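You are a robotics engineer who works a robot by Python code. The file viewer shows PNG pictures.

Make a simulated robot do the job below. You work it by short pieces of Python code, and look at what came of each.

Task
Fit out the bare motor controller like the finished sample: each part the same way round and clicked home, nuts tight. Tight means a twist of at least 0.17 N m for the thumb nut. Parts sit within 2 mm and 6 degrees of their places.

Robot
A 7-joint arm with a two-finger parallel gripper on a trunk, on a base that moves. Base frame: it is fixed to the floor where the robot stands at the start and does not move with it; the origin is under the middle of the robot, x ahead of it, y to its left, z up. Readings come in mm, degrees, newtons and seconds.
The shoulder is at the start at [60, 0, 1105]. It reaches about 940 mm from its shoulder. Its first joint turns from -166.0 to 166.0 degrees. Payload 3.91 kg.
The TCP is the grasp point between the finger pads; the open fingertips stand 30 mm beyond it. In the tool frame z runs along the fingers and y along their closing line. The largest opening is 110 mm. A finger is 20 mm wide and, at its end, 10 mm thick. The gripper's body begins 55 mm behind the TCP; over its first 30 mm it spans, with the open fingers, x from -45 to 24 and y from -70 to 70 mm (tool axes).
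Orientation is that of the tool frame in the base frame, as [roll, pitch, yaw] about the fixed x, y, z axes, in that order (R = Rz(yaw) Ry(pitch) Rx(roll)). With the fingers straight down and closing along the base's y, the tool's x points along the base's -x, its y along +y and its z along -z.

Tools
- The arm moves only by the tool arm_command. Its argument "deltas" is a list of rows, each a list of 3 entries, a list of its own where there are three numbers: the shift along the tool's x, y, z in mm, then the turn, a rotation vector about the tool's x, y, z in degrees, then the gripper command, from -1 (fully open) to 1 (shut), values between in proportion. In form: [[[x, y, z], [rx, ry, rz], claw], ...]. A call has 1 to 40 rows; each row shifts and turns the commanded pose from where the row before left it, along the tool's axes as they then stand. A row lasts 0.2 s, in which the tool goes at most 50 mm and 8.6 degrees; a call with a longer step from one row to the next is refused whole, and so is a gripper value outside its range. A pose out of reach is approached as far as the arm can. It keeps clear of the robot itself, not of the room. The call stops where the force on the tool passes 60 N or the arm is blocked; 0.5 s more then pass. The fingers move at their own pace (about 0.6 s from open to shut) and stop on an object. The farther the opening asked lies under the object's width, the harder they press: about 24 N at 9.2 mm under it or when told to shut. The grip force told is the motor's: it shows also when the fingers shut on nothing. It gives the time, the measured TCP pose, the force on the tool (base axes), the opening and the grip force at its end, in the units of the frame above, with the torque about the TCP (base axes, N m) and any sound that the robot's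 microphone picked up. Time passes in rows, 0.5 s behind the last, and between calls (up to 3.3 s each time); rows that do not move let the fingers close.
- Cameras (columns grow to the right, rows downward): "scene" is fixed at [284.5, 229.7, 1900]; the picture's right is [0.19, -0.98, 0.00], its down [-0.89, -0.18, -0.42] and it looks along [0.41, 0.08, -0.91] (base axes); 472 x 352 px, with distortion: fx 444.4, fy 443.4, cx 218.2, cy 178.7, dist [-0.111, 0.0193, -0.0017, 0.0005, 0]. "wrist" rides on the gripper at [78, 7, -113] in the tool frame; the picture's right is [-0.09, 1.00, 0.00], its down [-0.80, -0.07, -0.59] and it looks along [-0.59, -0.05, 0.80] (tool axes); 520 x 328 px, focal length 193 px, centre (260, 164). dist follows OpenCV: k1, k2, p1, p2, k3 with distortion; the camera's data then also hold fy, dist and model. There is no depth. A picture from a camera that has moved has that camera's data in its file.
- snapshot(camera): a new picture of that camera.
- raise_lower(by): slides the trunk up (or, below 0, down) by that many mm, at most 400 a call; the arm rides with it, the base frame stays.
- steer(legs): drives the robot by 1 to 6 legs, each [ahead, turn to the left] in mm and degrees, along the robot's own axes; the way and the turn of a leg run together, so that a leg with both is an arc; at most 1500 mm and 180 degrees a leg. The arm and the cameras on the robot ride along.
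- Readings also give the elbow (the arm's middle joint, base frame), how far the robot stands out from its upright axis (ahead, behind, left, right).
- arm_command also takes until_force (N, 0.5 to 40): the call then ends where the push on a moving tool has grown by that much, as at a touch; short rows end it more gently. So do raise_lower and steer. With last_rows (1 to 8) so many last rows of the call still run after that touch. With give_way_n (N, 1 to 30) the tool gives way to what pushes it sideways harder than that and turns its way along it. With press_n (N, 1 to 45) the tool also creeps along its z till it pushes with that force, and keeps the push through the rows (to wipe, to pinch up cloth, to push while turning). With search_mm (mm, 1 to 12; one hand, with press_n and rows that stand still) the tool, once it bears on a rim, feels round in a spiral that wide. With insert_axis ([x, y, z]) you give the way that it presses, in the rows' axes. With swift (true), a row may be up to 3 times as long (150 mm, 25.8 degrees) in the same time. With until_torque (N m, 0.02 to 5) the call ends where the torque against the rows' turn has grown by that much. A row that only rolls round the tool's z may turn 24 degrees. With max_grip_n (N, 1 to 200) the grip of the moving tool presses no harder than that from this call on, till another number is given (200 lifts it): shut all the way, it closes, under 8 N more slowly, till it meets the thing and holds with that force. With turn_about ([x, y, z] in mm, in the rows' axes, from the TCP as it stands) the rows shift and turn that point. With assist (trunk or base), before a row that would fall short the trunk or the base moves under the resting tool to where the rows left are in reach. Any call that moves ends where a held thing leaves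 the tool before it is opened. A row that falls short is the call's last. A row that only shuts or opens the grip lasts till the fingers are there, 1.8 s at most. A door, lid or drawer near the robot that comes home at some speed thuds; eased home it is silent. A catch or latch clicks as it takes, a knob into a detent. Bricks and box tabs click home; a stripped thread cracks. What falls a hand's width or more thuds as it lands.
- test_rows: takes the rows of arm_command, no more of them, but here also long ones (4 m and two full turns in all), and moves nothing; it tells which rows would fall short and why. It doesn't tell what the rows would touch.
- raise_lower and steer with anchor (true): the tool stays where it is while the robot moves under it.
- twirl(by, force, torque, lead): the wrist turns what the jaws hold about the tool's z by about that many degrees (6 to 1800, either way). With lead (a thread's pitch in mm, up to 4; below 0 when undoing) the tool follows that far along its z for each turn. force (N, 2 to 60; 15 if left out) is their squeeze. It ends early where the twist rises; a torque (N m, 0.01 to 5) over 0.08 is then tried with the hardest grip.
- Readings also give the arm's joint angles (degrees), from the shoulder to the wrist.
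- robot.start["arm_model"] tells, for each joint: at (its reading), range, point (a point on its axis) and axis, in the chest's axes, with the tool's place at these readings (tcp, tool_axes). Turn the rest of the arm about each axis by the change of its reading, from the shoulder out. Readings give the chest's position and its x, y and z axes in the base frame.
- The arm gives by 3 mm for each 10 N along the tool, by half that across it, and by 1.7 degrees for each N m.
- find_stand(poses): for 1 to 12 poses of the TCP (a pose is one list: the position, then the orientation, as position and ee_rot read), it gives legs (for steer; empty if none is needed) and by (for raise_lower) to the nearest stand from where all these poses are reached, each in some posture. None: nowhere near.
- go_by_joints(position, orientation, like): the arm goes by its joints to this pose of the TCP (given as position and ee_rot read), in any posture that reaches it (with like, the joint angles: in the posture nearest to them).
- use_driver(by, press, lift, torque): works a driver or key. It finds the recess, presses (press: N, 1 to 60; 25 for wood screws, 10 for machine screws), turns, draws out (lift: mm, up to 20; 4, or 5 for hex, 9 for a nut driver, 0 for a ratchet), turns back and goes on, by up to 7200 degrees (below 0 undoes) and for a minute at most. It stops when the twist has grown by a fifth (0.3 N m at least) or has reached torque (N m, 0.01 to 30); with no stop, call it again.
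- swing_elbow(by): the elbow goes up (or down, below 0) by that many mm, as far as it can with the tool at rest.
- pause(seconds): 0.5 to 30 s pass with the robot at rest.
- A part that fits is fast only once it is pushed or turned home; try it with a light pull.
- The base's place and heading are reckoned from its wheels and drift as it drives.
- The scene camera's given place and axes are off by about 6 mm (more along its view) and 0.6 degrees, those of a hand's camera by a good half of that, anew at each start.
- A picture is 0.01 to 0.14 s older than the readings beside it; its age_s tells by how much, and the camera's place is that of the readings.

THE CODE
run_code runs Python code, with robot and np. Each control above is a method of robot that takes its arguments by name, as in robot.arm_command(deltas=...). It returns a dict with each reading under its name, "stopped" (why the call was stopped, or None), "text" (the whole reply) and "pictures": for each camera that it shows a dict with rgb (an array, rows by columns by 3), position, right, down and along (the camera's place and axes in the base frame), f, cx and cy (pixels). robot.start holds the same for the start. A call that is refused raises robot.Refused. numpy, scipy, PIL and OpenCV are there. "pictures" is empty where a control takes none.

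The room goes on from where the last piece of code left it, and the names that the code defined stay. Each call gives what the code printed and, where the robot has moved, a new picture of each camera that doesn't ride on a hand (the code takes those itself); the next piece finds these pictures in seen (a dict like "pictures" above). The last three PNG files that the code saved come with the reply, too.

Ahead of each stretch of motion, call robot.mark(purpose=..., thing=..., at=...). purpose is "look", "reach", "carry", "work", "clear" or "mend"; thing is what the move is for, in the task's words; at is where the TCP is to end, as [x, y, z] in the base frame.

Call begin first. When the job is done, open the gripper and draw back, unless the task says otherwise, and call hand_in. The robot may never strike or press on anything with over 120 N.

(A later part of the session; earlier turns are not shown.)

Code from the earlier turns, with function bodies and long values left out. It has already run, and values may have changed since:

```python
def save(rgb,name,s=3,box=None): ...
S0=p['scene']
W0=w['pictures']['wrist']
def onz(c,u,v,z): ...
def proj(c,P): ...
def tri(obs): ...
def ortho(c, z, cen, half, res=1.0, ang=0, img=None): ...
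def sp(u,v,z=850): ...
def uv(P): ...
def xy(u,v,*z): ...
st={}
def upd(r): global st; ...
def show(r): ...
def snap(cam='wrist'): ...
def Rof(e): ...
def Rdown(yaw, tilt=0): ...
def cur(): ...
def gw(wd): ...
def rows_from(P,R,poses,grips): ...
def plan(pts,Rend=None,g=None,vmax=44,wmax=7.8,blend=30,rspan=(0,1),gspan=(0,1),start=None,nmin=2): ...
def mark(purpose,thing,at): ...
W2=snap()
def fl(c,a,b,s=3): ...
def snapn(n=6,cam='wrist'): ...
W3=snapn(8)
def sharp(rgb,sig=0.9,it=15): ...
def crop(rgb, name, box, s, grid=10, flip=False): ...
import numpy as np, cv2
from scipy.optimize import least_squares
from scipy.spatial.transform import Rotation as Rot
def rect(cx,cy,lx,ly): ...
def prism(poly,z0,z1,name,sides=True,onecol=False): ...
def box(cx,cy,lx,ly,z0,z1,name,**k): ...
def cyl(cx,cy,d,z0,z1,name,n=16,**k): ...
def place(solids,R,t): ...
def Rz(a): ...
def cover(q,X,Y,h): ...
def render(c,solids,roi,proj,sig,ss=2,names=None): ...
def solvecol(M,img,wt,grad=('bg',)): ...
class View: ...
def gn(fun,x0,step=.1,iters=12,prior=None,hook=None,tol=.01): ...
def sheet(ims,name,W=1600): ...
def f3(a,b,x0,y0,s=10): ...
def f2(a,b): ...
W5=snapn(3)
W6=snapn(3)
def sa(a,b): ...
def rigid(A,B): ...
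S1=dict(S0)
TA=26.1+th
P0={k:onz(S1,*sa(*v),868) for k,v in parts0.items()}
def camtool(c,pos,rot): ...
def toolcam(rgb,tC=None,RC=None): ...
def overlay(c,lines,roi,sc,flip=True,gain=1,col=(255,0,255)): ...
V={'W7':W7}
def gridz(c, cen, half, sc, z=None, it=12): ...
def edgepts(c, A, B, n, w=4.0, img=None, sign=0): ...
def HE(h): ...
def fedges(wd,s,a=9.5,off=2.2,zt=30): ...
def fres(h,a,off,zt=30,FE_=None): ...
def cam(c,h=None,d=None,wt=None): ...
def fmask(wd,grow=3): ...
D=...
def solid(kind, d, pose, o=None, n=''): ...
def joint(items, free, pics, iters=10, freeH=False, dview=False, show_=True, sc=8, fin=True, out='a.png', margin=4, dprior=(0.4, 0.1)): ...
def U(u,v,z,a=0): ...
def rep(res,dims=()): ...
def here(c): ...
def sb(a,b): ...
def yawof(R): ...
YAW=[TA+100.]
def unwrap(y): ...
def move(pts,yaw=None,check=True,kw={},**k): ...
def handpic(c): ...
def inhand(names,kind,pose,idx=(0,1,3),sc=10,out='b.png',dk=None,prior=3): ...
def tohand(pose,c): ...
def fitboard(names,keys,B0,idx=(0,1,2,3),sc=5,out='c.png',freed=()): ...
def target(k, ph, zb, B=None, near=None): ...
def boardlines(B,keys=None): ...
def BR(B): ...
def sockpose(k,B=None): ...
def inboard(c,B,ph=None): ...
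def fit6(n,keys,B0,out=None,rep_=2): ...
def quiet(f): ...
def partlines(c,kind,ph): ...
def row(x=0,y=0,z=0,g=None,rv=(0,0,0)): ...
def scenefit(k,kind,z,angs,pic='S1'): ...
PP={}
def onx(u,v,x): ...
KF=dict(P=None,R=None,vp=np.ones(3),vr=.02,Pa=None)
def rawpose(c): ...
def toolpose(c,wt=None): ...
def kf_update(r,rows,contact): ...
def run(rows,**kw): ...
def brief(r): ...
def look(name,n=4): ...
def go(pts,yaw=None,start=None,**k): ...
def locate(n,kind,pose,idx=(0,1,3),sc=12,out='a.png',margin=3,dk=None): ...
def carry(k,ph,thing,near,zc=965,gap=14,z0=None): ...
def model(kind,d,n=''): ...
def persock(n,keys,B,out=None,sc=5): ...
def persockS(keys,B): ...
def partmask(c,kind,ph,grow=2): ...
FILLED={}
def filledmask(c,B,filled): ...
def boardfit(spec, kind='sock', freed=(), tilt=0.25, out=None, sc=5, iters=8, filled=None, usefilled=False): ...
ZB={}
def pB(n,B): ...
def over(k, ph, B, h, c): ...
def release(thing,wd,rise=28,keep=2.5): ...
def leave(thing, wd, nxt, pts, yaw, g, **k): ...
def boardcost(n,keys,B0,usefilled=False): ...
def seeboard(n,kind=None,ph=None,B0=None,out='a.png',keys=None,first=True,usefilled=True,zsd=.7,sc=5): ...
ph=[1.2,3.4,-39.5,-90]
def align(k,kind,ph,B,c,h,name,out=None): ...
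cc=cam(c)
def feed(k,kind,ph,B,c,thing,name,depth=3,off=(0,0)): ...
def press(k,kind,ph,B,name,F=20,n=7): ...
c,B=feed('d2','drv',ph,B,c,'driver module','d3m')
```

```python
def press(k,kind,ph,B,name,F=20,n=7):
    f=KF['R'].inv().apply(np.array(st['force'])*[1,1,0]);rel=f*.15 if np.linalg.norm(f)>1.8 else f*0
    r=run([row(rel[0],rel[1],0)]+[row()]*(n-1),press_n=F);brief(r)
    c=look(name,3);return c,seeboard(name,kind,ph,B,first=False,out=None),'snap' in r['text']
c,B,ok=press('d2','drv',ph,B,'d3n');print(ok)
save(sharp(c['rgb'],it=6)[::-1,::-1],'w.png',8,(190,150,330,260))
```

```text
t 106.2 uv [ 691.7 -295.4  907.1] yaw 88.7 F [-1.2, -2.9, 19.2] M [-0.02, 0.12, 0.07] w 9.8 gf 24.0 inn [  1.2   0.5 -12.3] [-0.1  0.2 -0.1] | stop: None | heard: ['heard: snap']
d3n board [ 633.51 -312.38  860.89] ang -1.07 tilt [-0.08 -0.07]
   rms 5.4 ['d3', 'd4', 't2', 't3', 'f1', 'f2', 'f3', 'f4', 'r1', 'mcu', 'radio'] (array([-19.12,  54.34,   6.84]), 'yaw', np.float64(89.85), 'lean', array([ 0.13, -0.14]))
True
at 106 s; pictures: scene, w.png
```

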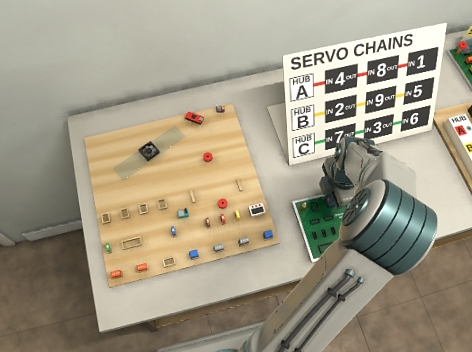

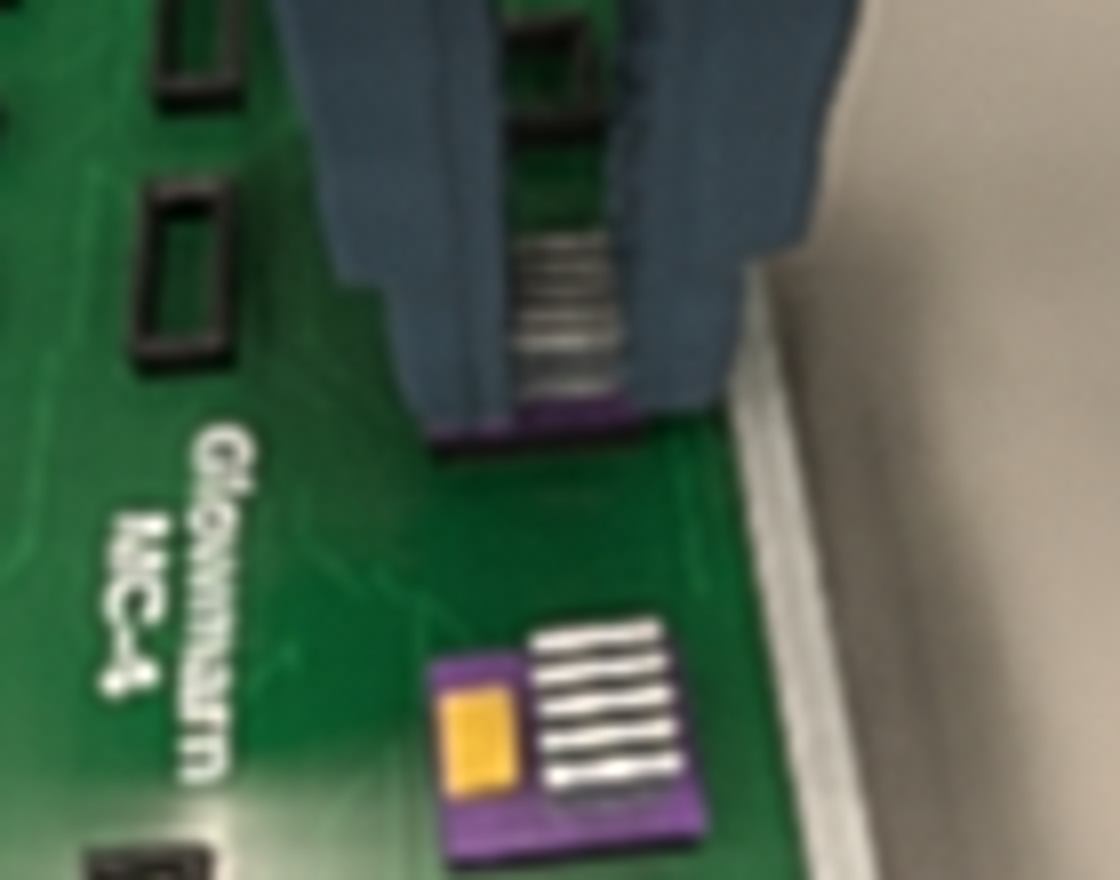

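```python
FILLED['d2']='drv'; ZB['drv']=5.5; BRD=[*xy(634.6,-313.2),861.7,TA-1.15]
HANDPTS=np.array([[x,y,z] for x in (-50,30) for y in (-72,72) for z in (-55,-130)]+[[x,y,z] for x in (60,108) for y in (-20,35) for z in (-95,-150)]+[[x,y,-205] for x in (-55,55) for y in (-55,55)]+[[0,0,30]],float)
def clearance(rows,extra=None):
    P,R=KF['P'],KF['R'];m=1e9;mw=1e9;pts=HANDPTS if extra is None else np.r_[HANDPTS,extra]
    for d,rv,g in rows:
        P=P+R.apply(d);R=R*Rot.from_rotvec(rv,degrees=True)
        Q=np.array([uv(q) for q in P+R.apply(pts)])
        ds=np.max([Q[:,1]+233,(815+(np.minimum(Q[:,2],1110)-850)*.62-Q[:,0])*.85,Q[:,2]-1110],0);m=min(m,ds.min());mw=min(mw,(1122-Q[:,0]).min())
    return round(m),round(mw)
def move(pts,yaw=None,check=True,kw={},extra=None,**k):
    rows,y1=go(pts,yaw,**k);cl=clearance(rows,extra)
    assert cl[0]>20 and cl[1]>5,('sign, wall',cl)
    if check and len(rows)<=40:
        t=robot.test_rows(deltas=rows)['text']
        assert 'every row is in reach' in t,t
    r=run(rows,**kw); YAW[0]=y1; brief(r); return r
pd=PP['dFR'];pd[2]=858.5;yw=TA-10
T=np.array([pd[0],pd[1],928])+Rz(pd[3])@[3.4,0,0]
r=leave('driver module',17,'driver module',[xy(735,-95,965),np.r_[T[:2],958],T],yw,gw(26))
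c=look('d4h',5);save(c['rgb'][::-1,::-1],'w.png',4,(70,120,450,328))
pd=locate('d4h','drv',pd)
```

```text
t 107.2 uv [ 691.8 -294.8  907.7] yaw 88.7 F [-0.8, -1.3, 2.4] M [-0.02, 0.04, 0.01] w 17.2 gf 0.6 inn [-0.8  0.9  1.8] [-0.2  0.2 -0.1] | stop: None | heard: []
t 110.9 uv [1028.9  -99.8  929. ] yaw -10.0 F [0.2, -0.1, -0.8] M [0.02, -0.02, -0.04] w 25.9 gf 0.0 inn [0.2 0.3 1.2] [-0.1 -0.1 -0. ] | stop: None | heard: []
located drv [1029.3 -102.3  858.5] ang 77.6 sd [0.12, 0.08, 0.66] rms 6.9
at 111 s; pictures: scene, w.png, a.png
```

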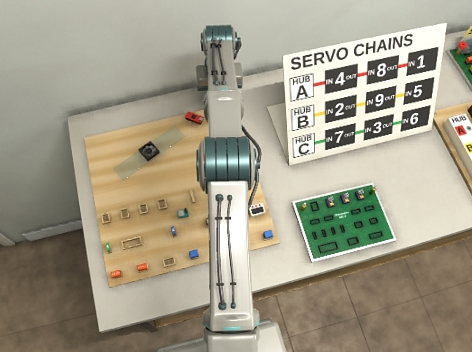

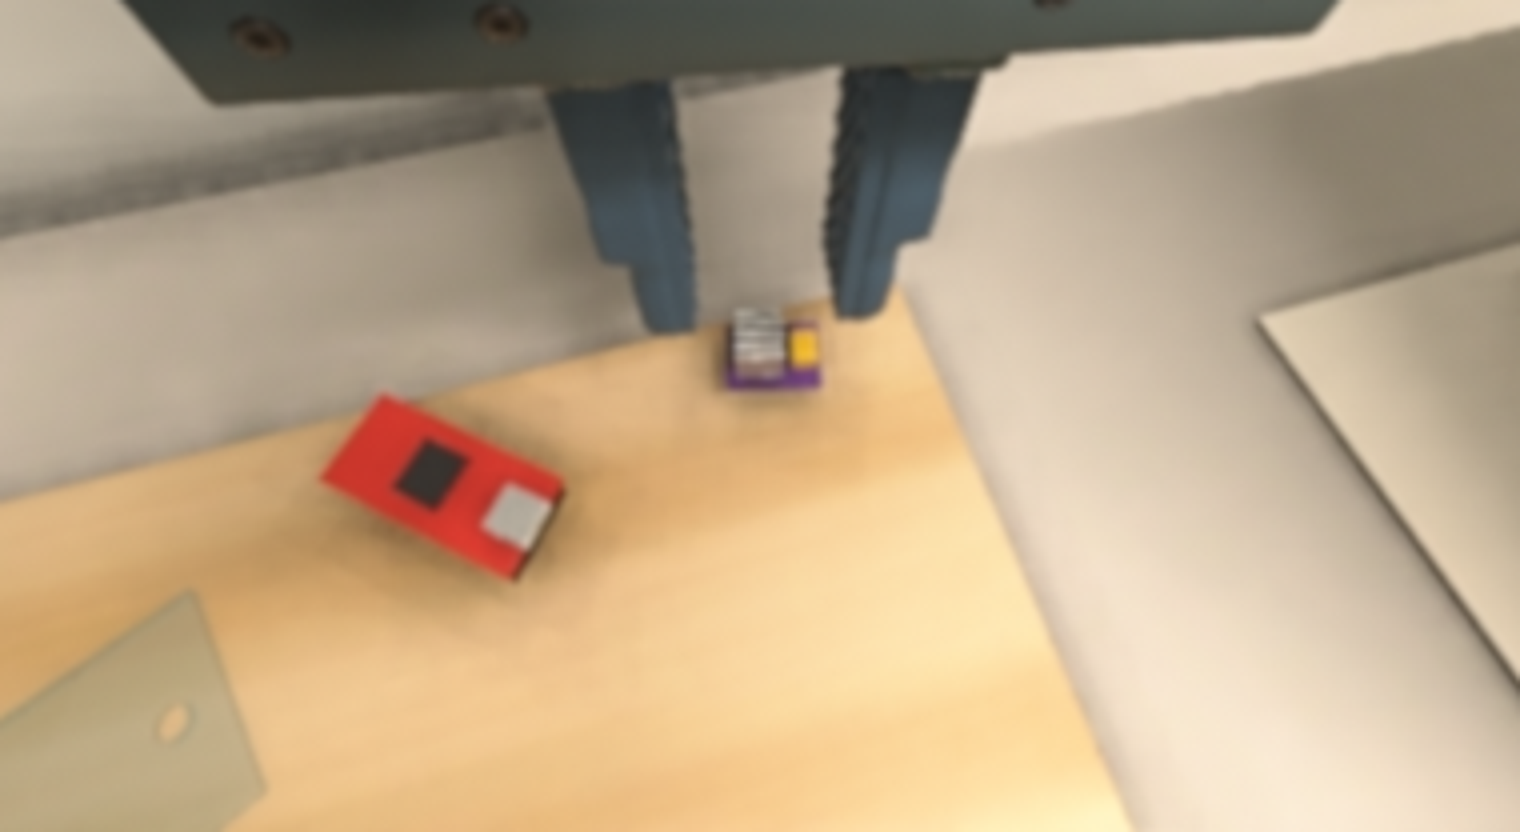

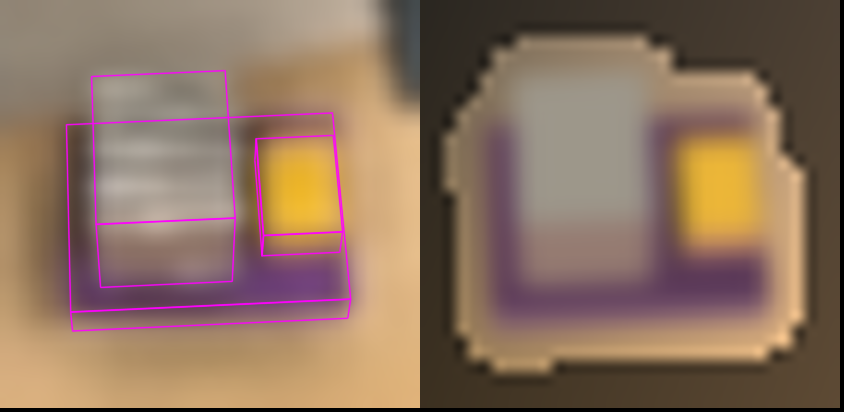

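```python
yw=unwrap(pd[3]-90);T=np.array([pd[0],pd[1],899.8])+Rz(pd[3])@[3.4,0,0]
mark('reach','driver module',T)
r=move([T+[0,0,14],T],yw,g=gw(20),vmax=16,rspan=(0,.5),blend=8)
c=look('d4g',5); pd2=locate('d4g','drv',pd,out='b.png'); phg=tohand(pd2,c);print(np.round(phg,2))
assert abs(phg[1]+3.4)<2.5 and abs(phg[0])<3 and st['force'][2]<2.5
r=run([row(g=1)]);brief(r)
c=look('d4c',6);a=inhand(['d4c'],'drv',[phg[0],-3.6,phg[2],90],idx=(0,),out='a.png',sc=12)
```

```text
t 111.8 uv [1030.2  -98.8  900. ] yaw -12.4 F [0.4, 0.5, 0.8] M [0.0, 0.02, -0.01] w 19.8 gf 0.1 inn [0.2 0.5 0.4] [-0.1 -0.2 -0.1] | stop: None | heard: []
located drv [1029.8 -102.   858.5] ang 78.8 sd [0.12, 0.09, 0.54] rms 6.9
[  0.19  -3.21 -41.48  91.17]
t 112.4 uv [1030.2  -98.8  900. ] yaw -12.4 F [-0.7, -0.8, 0.5] M [0.01, 0.01, 0.02] w 9.9 gf 23.9 inn [0.  0.6 0.2] [-0.1 -0.1 -0.1] | stop: None | heard: []
in hand ['d4c'] [  1.    -3.6  -41.48  90.  ] [0.12] 6.3
at 112 s; pictures: scene, b.png, a.png
```

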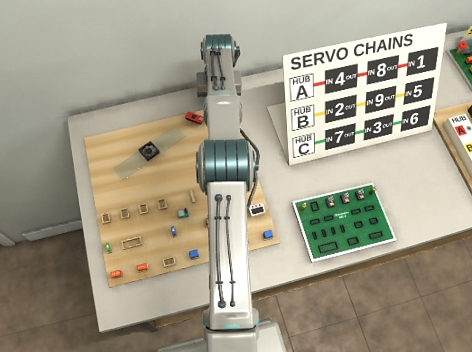

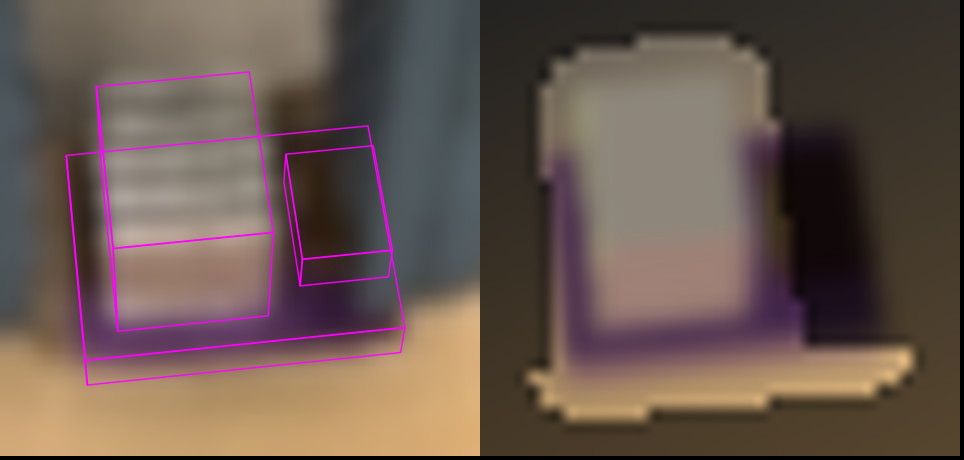

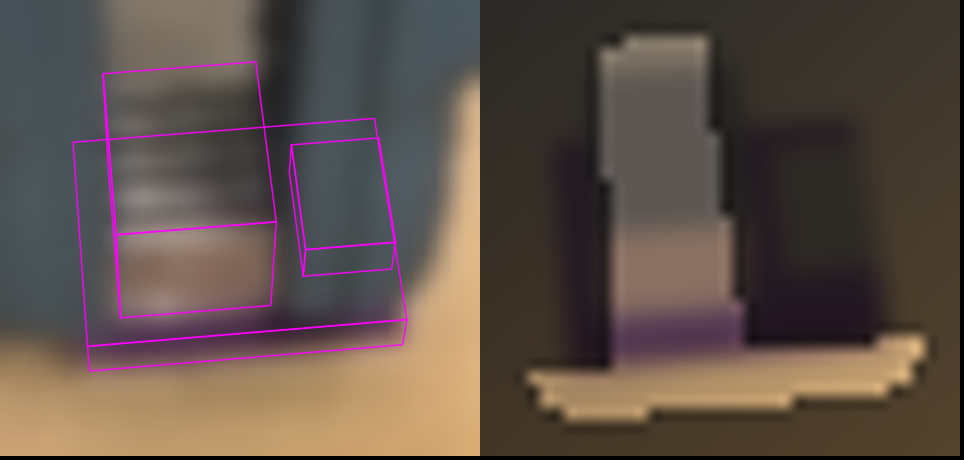

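```python
def carry(k,ph,thing,near,zc=965,gap=13,via=()):
    T,yw=target(k,ph,BRD[2]+6+gap,near=TA+near);p_=KF['P']
    T=T-Rz(yw)@np.array([-1.5,-.6,0])   # the camera sees things a little ahead of where they are
    mark('carry',thing,T-[0,0,gap])
    return move([np.r_[p_[:2],zc]]+[np.array(v) for v in via]+[np.r_[T[:2],zc],T],yw,blend=[35]+[70]*len(via)+[28],rspan=(.06,.9))
ph=[0.8,-3.6,-41.3,90]
r=carry('d1',ph,'driver module',-90,zc=970,via=[xy(780,-110,970)])
c=look('d4b',6);save(c['rgb'][::-1,::-1],'w.png',4,(70,120,450,328))
B=seeboard('d4b','drv',ph)
ph_=inhand(['d4b'],'drv',ph,idx=(0,),out='b.png')
r=upd(robot.pause(seconds=0.8));c2=look('d4b2',6);B2=seeboard('d4b2','drv',ph,B,first=False,out=None)
```

```text
t 115.7 uv [ 694.3 -255.7  922.4] yaw -91.1 F [0.2, 0.6, -0.1] M [-0.03, 0.01, -0.01] w 9.9 gf 23.9 inn [ 0.8 -0.6  0.6] [-0.   0.  -0.1] | stop: None | heard: []
d4b board [ 635.1  -314.07  862.06] ang -1.2 tilt [ 0.03 -0.01]
   rms 5.2 ['d1', 't1', 't2', 'f1', 'f2', 'f3', 'f4', 'mcu', 'radio'] (array([-58.76,  54.4 ,  19.05]), 'yaw', np.float64(-89.89), 'lean', array([-0.04, -0.01]))
in hand ['d4b'] [  2.03  -3.6  -41.3   90.  ] [0.19] 6.0
d4b2 board [ 635.11 -314.88  861.99] ang -1.18 tilt [-0.02  0.03]
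   rms 5.2 ['d1', 't1', 't2', 'f1', 'f2', 'f3', 'f4', 'mcu', 'radio'] (array([-59.57,  54.38,  19.13]), 'yaw', np.float64(-89.91), 'lean', array([0.  , 0.04]))
at 116 s; pictures: scene, w.png, a.png, b.png
```

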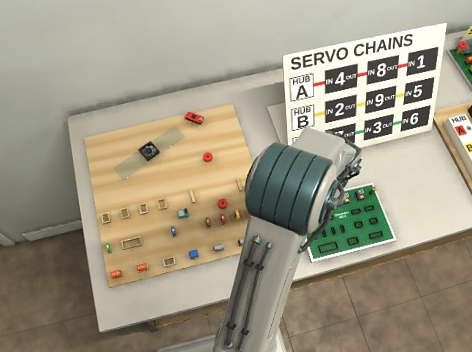

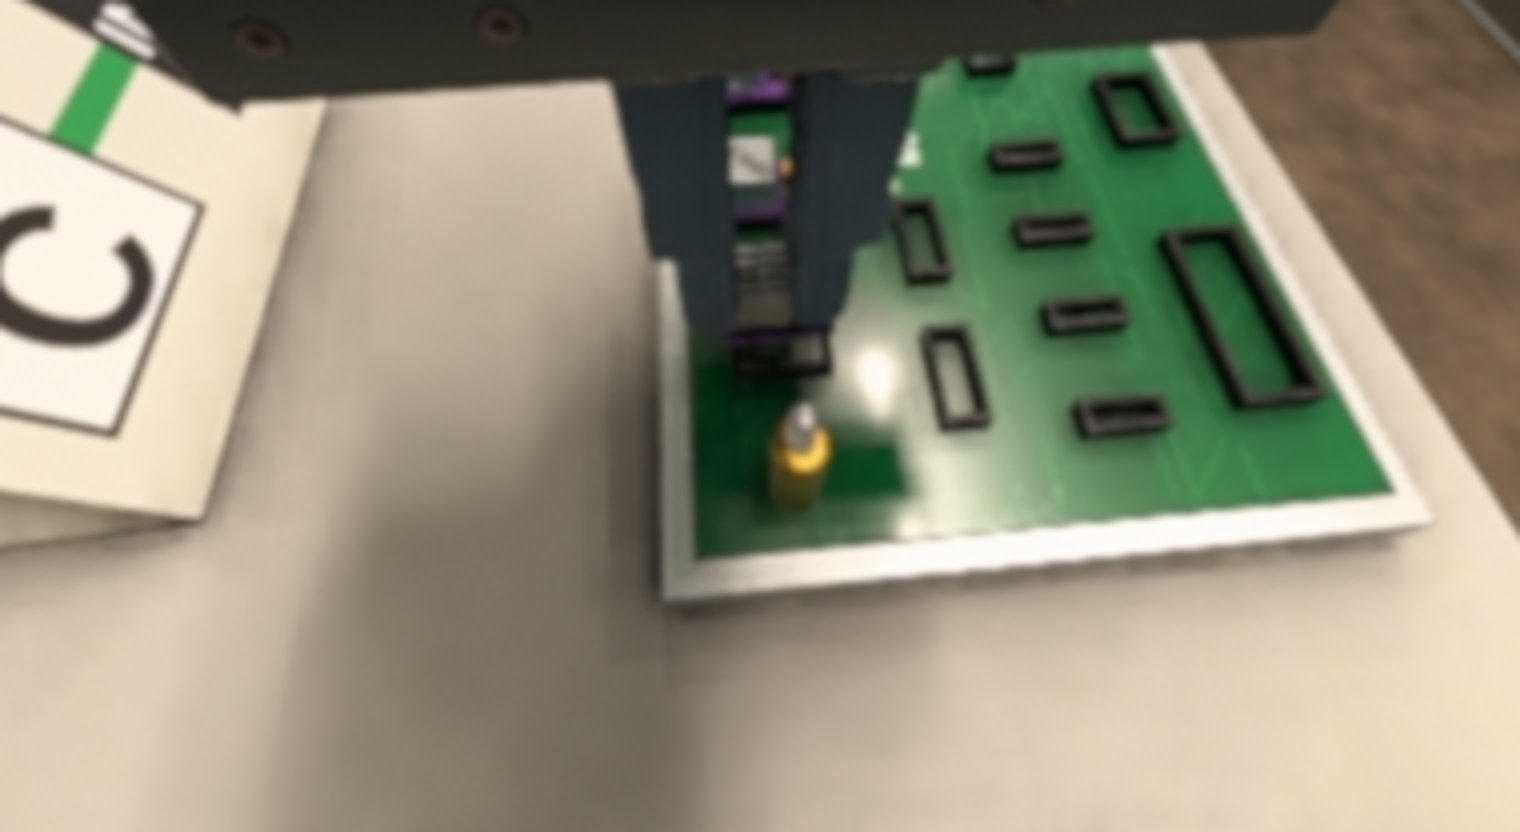

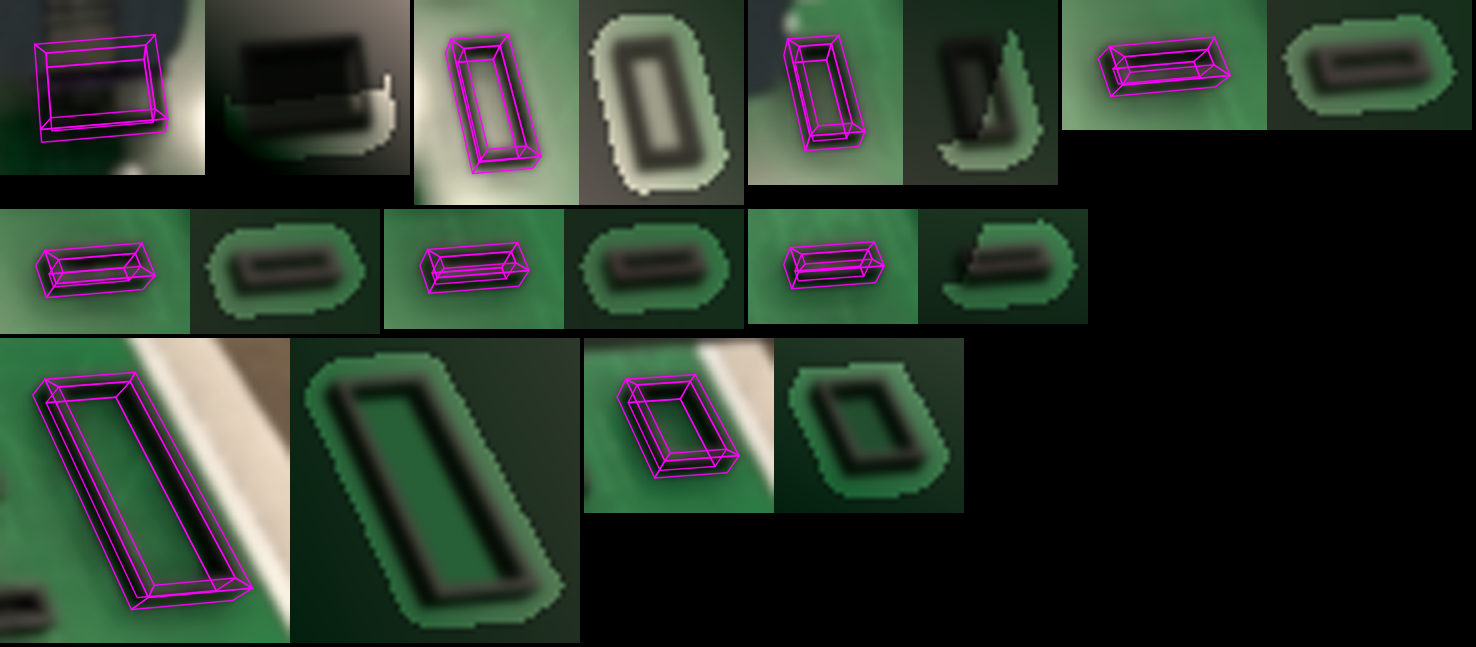

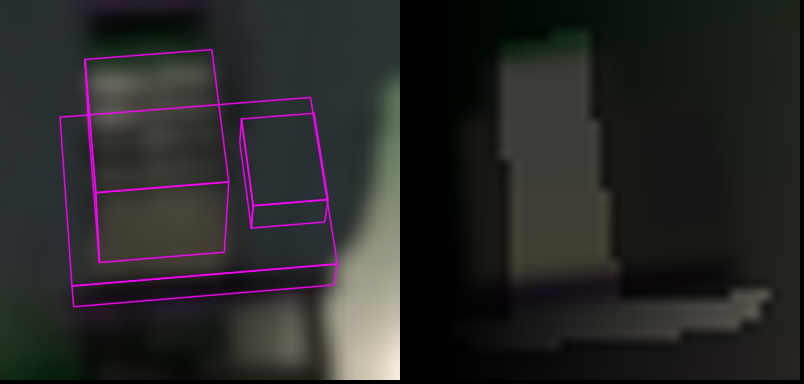

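```python
ph=[2.1,-3.6,-41.3,90]
def feed(k,kind,ph,B,c,thing,name,depth=3,off=(0,0),hz=6):
    d,dy=over(k,ph,B,hz-depth,c);d=d+[off[0],off[1],0];print('shift',np.round(d,2),round(dy,2))
    mark('work',thing,KF['P']-[0,0,d[2]+6-depth]);free=max(0,d[2]-depth-1.5)
    r=run([row(d[0]*.7,d[1]*.7,free*.4,rv=(0,0,-dy)),row(d[0]*.3,d[1]*.3,free*.6)]+[row(0,0,(d[2]-free)/3)]*3+[row()]);brief(r)
    c=look(name,3);return c,seeboard(name,kind,ph,B,first=False,out=None)
c,B=feed('d1','drv',ph,B2,c2,'driver module','d4m')
if st['force'][2]<4:
    c,B,ok=press('d1','drv',ph,B,'d4n');print(ok)
save(sharp(c['rgb'],it=6)[::-1,::-1],'w.png',8,(190,150,330,260))
```

```text
shift [ 1.73 -0.39 10.13] -0.09
t 117.7 uv [ 693.3 -254.5  914.2] yaw -91.2 F [-0.4, -1.1, 3.3] M [-0.06, 0.04, -0.01] w 9.9 gf 23.8 inn [-0.7 -1.3  0.9] [-0.  -0.1 -0.2] | stop: None | heard: []
d4m board [ 634.56 -315.25  861.97] ang -1.18 tilt [0.02 0.03]
   rms 5.4 ['d2', 't1', 'f1', 'f2', 'f3', 'f4', 'mcu', 'radio'] (array([-59.81,  53.9 ,  10.92]), 'yaw', np.float64(-89.83), 'lean', array([0.08, 0.01]))
t 119.3 uv [ 693.4 -254.6  908.7] yaw -91.2 F [-1.4, -1.5, 19.5] M [0.03, 0.14, 0.01] w 9.9 gf 24.1 inn [  0.5  -0.  -13. ] [-0.1 -0.1 -0.1] | stop: None | heard: ['heard: snap']
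d4n board [ 634.7  -314.25  862.06] ang -1.13 tilt [0.04 0.01]
   rms 5.2 ['d2', 't1', 't2', 'f1', 'f2', 'f3', 'f4', 'mcu', 'radio'] (array([-58.58,  53.97,   5.28]), 'yaw', np.float64(-89.91), 'lean', array([0.11, 0.07]))
True
at 119 s; pictures: scene, w.png
```

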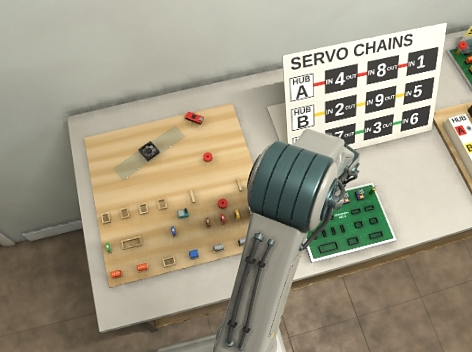

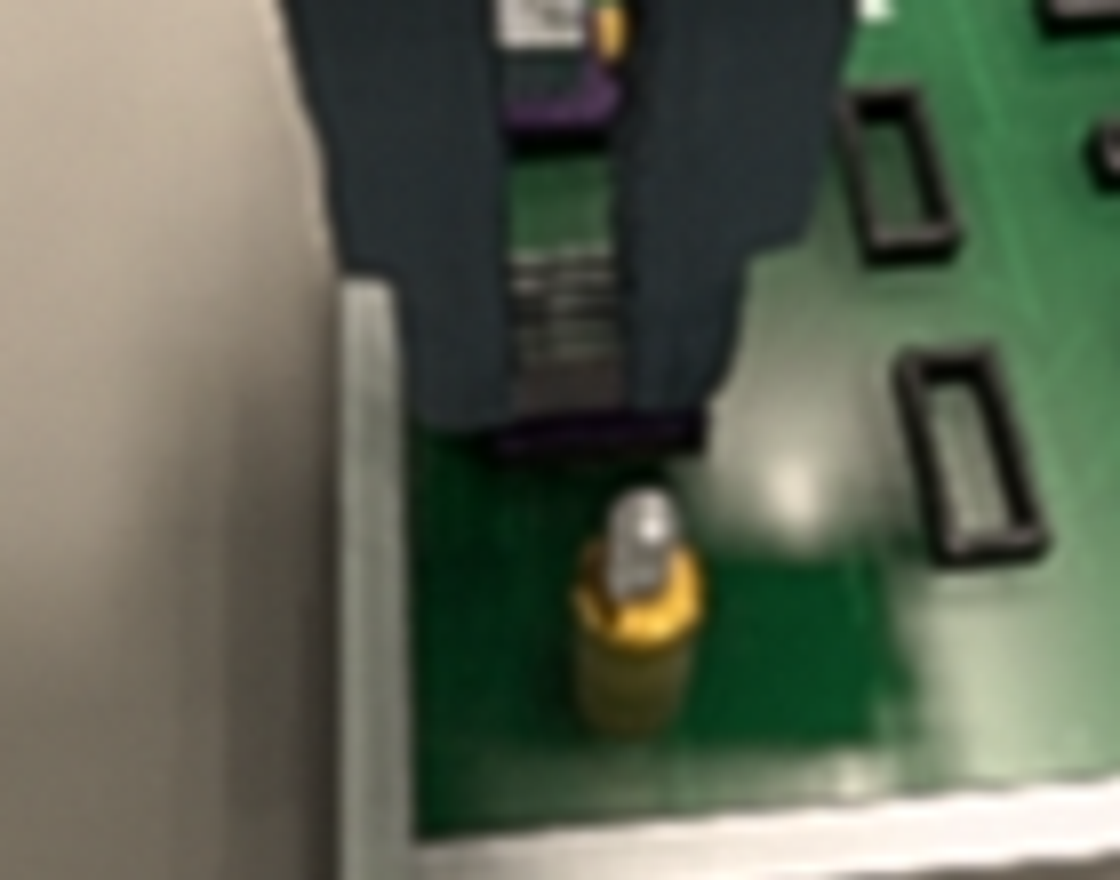

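```python
FILLED['d1']='drv'
V['W5']=W5;V['W6']=W6
W0c=dict(W0);W0c['tcp']=np.array(robot.start['position']);W0c['rot']=np.array(robot.start['ee_rot']);V['W0']=W0c
def zoomat(c,P,half=(18,14),sc=10,it=10,gain=1):
    cc=cam(c) if 'tcp' in c else c
    if (np.array(P)-cc['position'])@cc['along']<20: return None
    q=proj(cc,P)[0];Hh,Ww=c['rgb'].shape[:2]
    if not(-5<q[0]<Ww+5 and -5<q[1]<Hh): return None
    if 'w' in c and not fmask(c['w'],0)[int(np.clip(q[1],0,327)),int(np.clip(q[0],0,519))]: return None
    x0=int(np.clip(q[0]-half[0],0,Ww-2*half[0]));y0=int(np.clip(q[1]-half[1],0,Hh-2*half[1]))
    if 'sh' not in c: c['sh']=sharp(c['rgb'],it=it)
    return overlay(dict(rgb=c['sh']*gain),[],(x0,y0,x0+2*half[0],y0+2*half[1]),sc,flip='tcp' in c)
def lab(im,t): cv2.putText(im,t,(3,16),0,.55,(255,0,255),2);return im
ims=[]
for k in ('o1','o2','g1','g2'):
    for n in ('d1h','d1g','d2h','d2g','W7'):
        im=zoomat(V[n],P0[k],(24,20),8)
        if im is not None: ims.append(lab(im,k+' '+n))
sheet(ims,'a.png')
ims=[]
W5s=sharp(W5['rgb'],it=20)[::-1,::-1]
for a,b in [(195,755),(314,720),(626,630),(718,603)]:
    ims.append(np.clip(cv2.resize(W5s[b//3-12:b//3+12,a//3-16:a//3+16].astype(np.float32),None,fx=12,fy=12,interpolation=cv2.INTER_CUBIC),0,255).astype(np.uint8))
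Sm=np.mean([np.asarray(snap('scene')['rgb'],float) for i in range(6)],0)
for k in ('o1','o2','g1','g2'): ims.append(zoomat(dict(S1,rgb=sharp(S0['rgb'],.6,10),sh=sharp(S0['rgb'],.6,10)),P0[k],(10,8),19))
sheet(ims,'b.png')
```

```text
at 119 s; pictures: a.png, b.png
```

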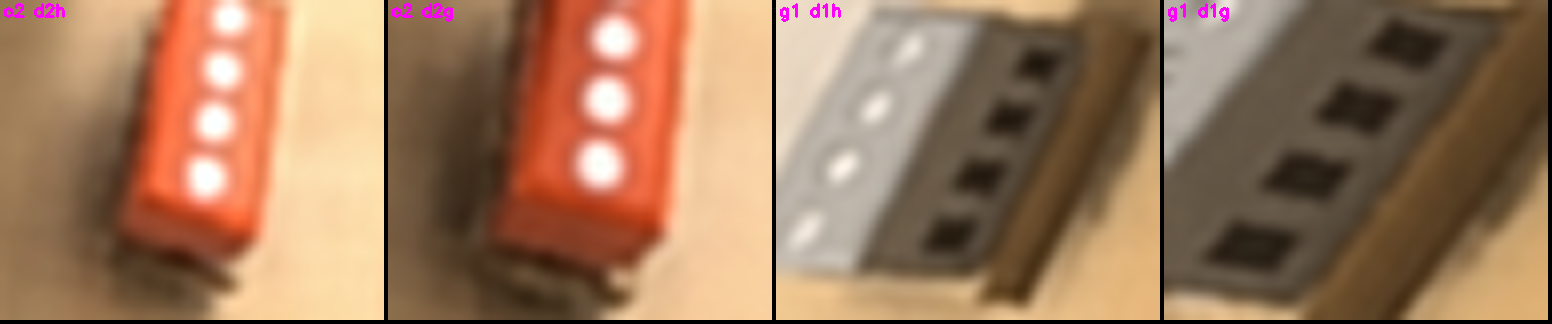

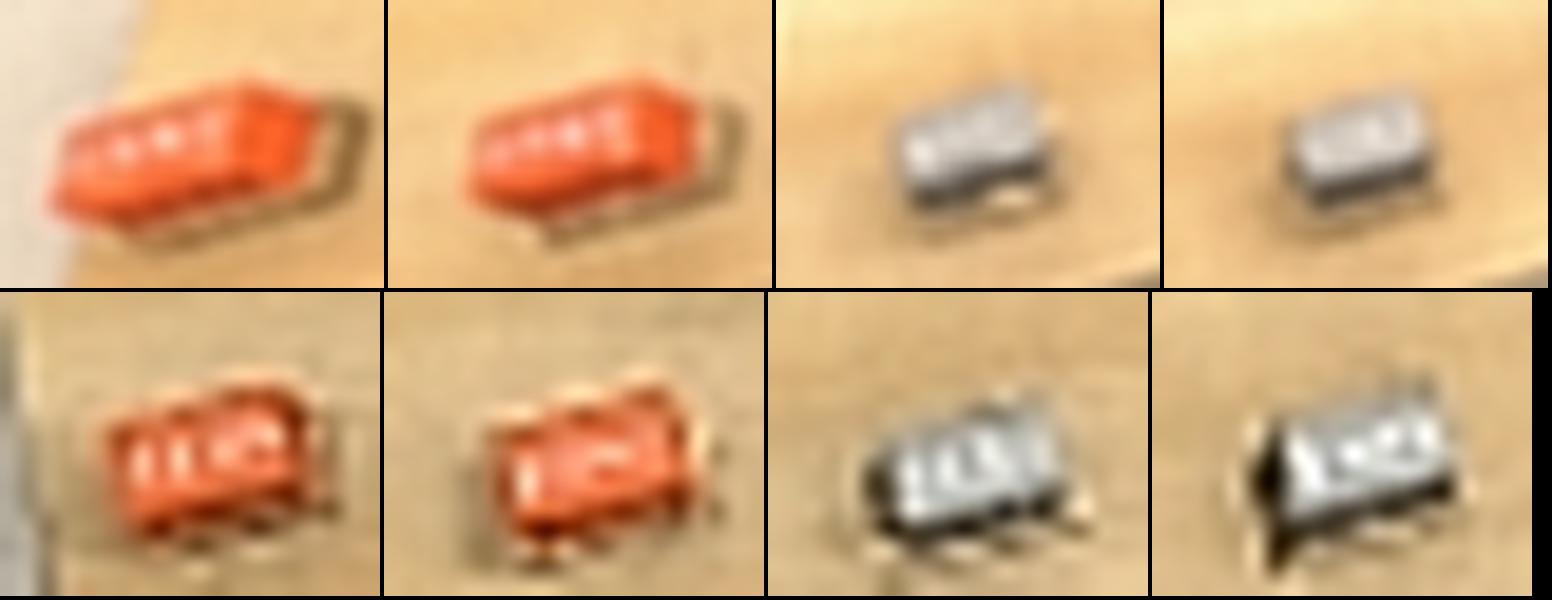

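```python
KIND=dict(d1='drv',d2='drv',d3='drv',d4='drv',t1='term',t2='term',t3='term',t4='term',f1='fuse',f2='fuse',f3='fuse',f4='fuse',r1='relay',r2='relay',mcu='mcu',radio='radio',disp='disp')
V['W3']=W3;V['W2']=W2
W2['tcp']=np.zeros(3);W2['w']=109.7
D['fuse'].update(lx=6,ly=18,t=14,tx=4.5,ty=7);D['relay'].update(lx=18,ly=14,t=16);D['term'].update(lx=22,ly=10,t=15);D['radio'].update(lx=24,ly=16);D['mcu'].update(lx=46,ly=22)
for k in ('term','fuse','relay','mcu','radio','disp'): ZB[k]=6.
# start: PnP on part tops
cc=cam(W3)
def q3(a,b,x0,y0,s=10): return (519-(x0+a/s-.5),327-(y0+b/s-.5))
pts=[('r1',22,q3(385,775,265,160)),('r2',22,q3(855,720,265,160)),('f4',20,q3(1110,745,140,170)),('f1',20,q3(180,850,140,170)),('f2',20,q3(497,815,140,170)),('t1',21,q3(418,452,140,170)),('t4',21,q3(712,392,265,160))]
o=least_squares(lambda B:np.concatenate([proj(cc,np.array(sockpose(k,list(B))[:3])+[0,0,h])[0]-q for k,h,q in pts]),[1302,-445,862,26]);print(o.x,np.round(o.fun,1))
BS=list(o.x)
fk={k:v for k,v in KIND.items() if k[0]!='d' or k=='disp'}
freed=[('fuse',x) for x in ('lx','ly','t','tx','ty')]+[('relay',x) for x in ('lx','ly','t')]+[('term',x) for x in ('lx','ly','t','hz','hs')]+[(k,x) for k in ('radio','mcu','disp') for x in D[k]]
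for it in range(2):
    Bs,dd,rms,used=boardfit({'W3':(list(fk),BS)},'sock',freed,tilt=1.2,filled=fk,usefilled=True,out='a.png',sc=5,iters=12);BS=Bs['W3']
    for k in ('fuse','relay','term','radio','mcu','disp'): D[k]={a:float(b) for a,b in dd[k].items()}
print(np.round(BS,1),rms)
for k in ('fuse','relay','term','radio','mcu','disp'): print(k,{a:round(float(b),1) for a,b in dd[k].items()})
```

```text
[1300.28894963 -442.82585714  862.99391734   27.19141719] [ 0.4  0.4 -0.6  0.3 -0.   0.1  0.2 -0.   0.2  0.1 -0.4 -0.4  0.2 -0.7]
[ 1.3005e+03 -4.4270e+02  8.6310e+02  2.7200e+01  4.0000e-01 -0.0000e+00] 5.0644321139861
fuse {'lx': 7.4, 'ly': 20.5, 't': 13.8, 'tx': 5.1, 'ty': 7.0}
relay {'lx': 19.3, 'ly': 15.3, 't': 15.1}
term {'lx': 22.4, 'ly': 12.8, 't': 14.6, 'hz': 5.8, 'hs': 3.2}
radio {'lx': 24.5, 'ly': 18.1, 't': 8.7, 'cx': 14.1, 'cy': 14.4, 'ch': 2.0, 'co': -4.3, 'ax': 8.2, 'ad': 5.3, 'ah': 21.4}
mcu {'lx': 48.6, 'ly': 21.6, 't': 10.6, 'ux': 10.4, 'uy': 9.2, 'uh': 3.4, 'uo': -20.1, 'cx': 11.1, 'cy': 11.2, 'ch': 1.7, 'co': 2.1}
disp {'lx': 36.2, 'ly': 26.3, 't': 10.2, 'sx': 29.3, 'sy': 14.4, 'so': 3.5, 'bo': -8.1, 'bp': 8.9, 'bd': 5.5}
at 119 s; pictures: a.png
```

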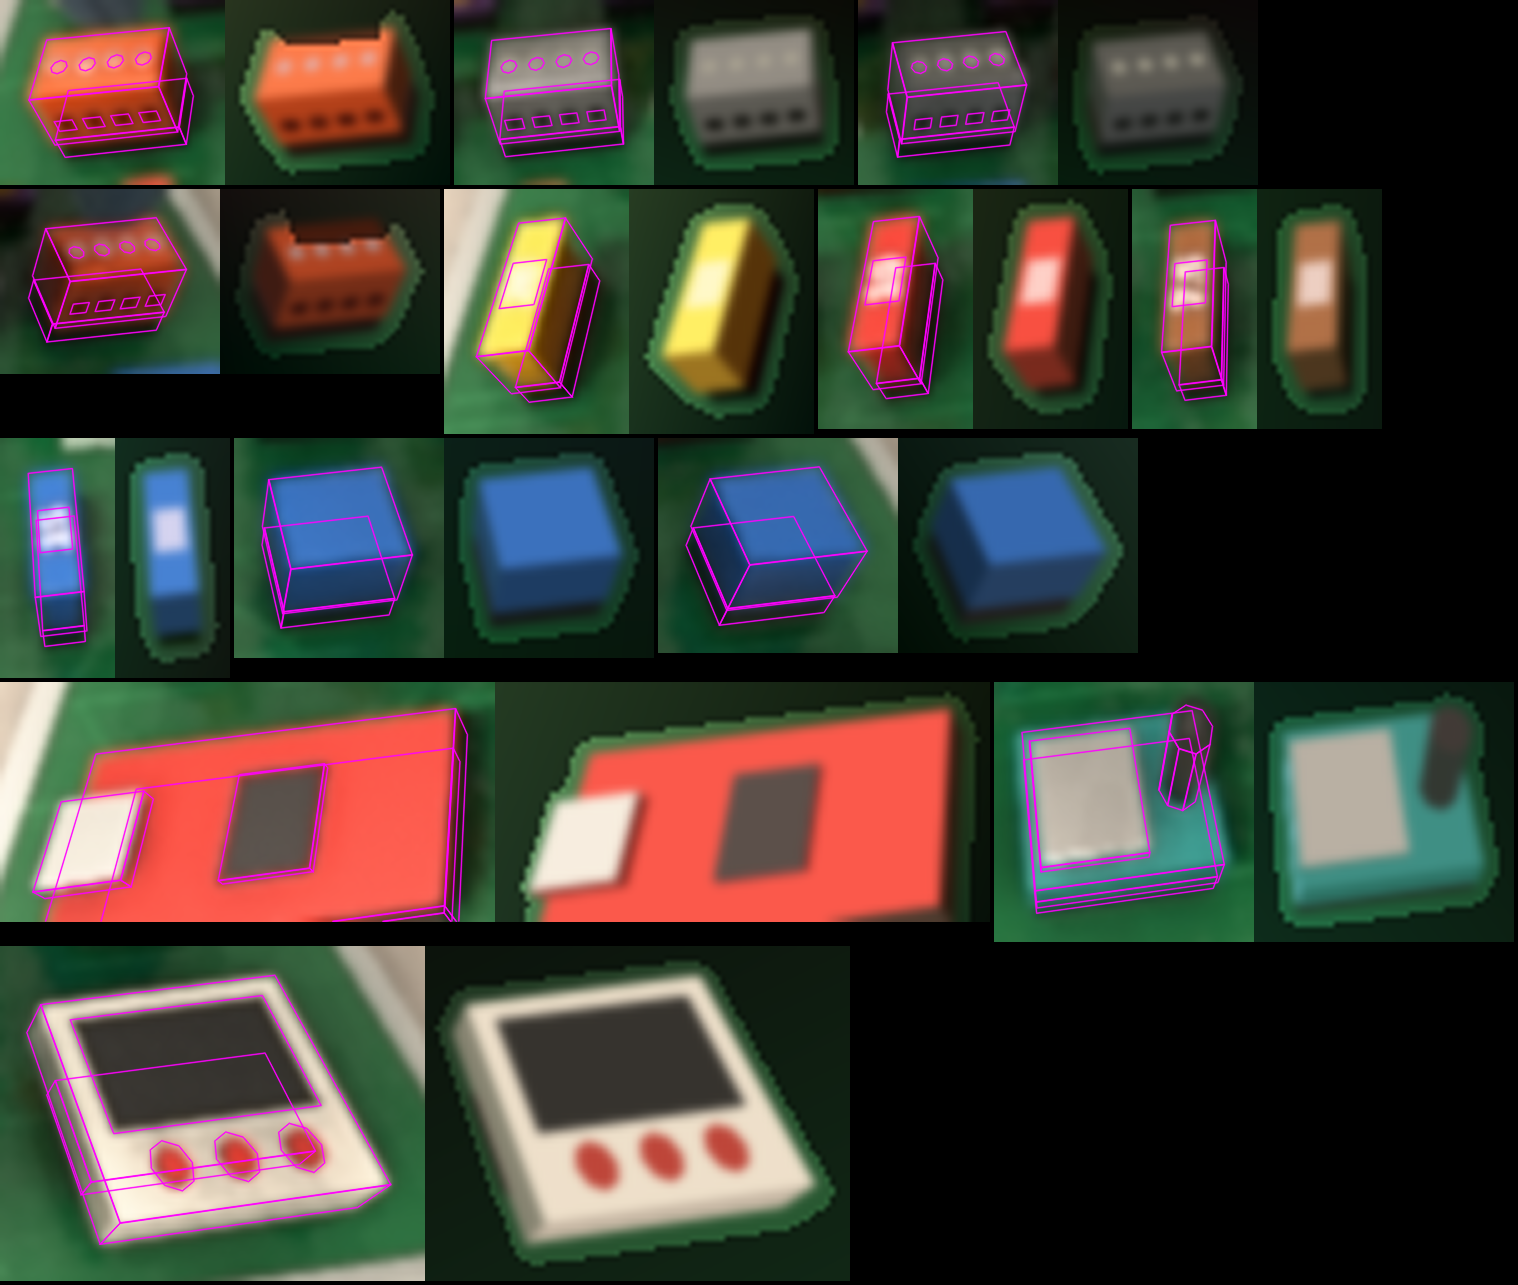

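```python
BRD=[*xy(634.4,-313.3),861.8,TA-1.15]
def release(thing,wd,rise=28,keep=0.8):
    Fz=st['force'][2];up=max(0,(Fz-keep)*.45)
    mark('clear',thing,KF['Pa']+[0,0,rise])
    return [row(z=-up/2),row(z=-up/2),row(g=gw(wd))]
def move(pts,yaw=None,check=True,kw={},extra=None,tail=(),settle=0,**k):
    rows,y1=go(pts,yaw,**k);cl=clearance(rows,extra)
    assert cl[0]>20 and cl[1]>5,('sign, wall',cl)
    if check and len(rows)<=40:
        t=robot.test_rows(deltas=rows)['text']
        assert 'every row is in reach' in t,t
    rows=rows+[row(g=rows[-1][2])]*settle+list(tail)
    r=run(rows,**kw); YAW[0]=y1; brief(r); return r
def carry(k,ph,thing,near,zc=962,gap=13,via=()):
    T,yw=target(k,ph,BRD[2]+6+gap,near=TA+near);p_=KF['P']
    T=T-Rz(yw)@np.array([-1.0,-.4,0])
    mark('carry',thing,T-[0,0,gap])
    return move([np.r_[p_[:2],zc]]+[np.array(v) for v in via]+[np.r_[T[:2],zc],T],yw,blend=[30]+[70]*len(via)+[28],rspan=(.08,.9),settle=3)
ZH=861.5
def approach(prev,wd,thing,pose,yaw,g,zh=925,via=(),zc=962):
    T=np.array([pose[0],pose[1],zh])
    return leave(prev,wd,thing,[np.array(v) for v in via]+[np.r_[T[:2],max(zh+25,zc-5)],T],TA+yaw,gw(g),zc=zc,settle=1)
pr=[*P0['rel2'][:2],ZH,TA]
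r=approach('driver module',17,'relay',pr,0,32)
c=look('r1h',5);save(c['rgb'][::-1,::-1],'w.png',4,(70,120,450,328))
pr=locate('r1h','relay',pr)
sheet([lab(im,k) for k in ('g1','g2','disp','fy','fr','fbr') for im in [zoomat(c,P0[k],(24,20),10)] if im is not None],'b.png')
```

```text
t 120.2 uv [ 693.4 -254.   908.7] yaw -91.1 F [-0.2, 0.0, -1.1] M [0.01, 0.0, -0.02] w 16.9 gf 0.1 inn [-1.3  0.9  1.1] [-0.  -0.1 -0.2] | stop: None | heard: []
t 123.7 uv [ 649.1 -120.2  925.2] yaw -0.2 F [0.0, -0.1, 0.0] M [-0.01, -0.02, 0.0] w 32.3 gf 0.0 inn [-0.7  0.5  0.3] [ 0.1 -0.   0.4] | stop: None | heard: []
located relay [ 650.  -120.1  861.5] ang 0.2 sd [0.12, 0.09, 0.88] rms 8.0
at 124 s; pictures: scene, w.png, a.png, b.png
```

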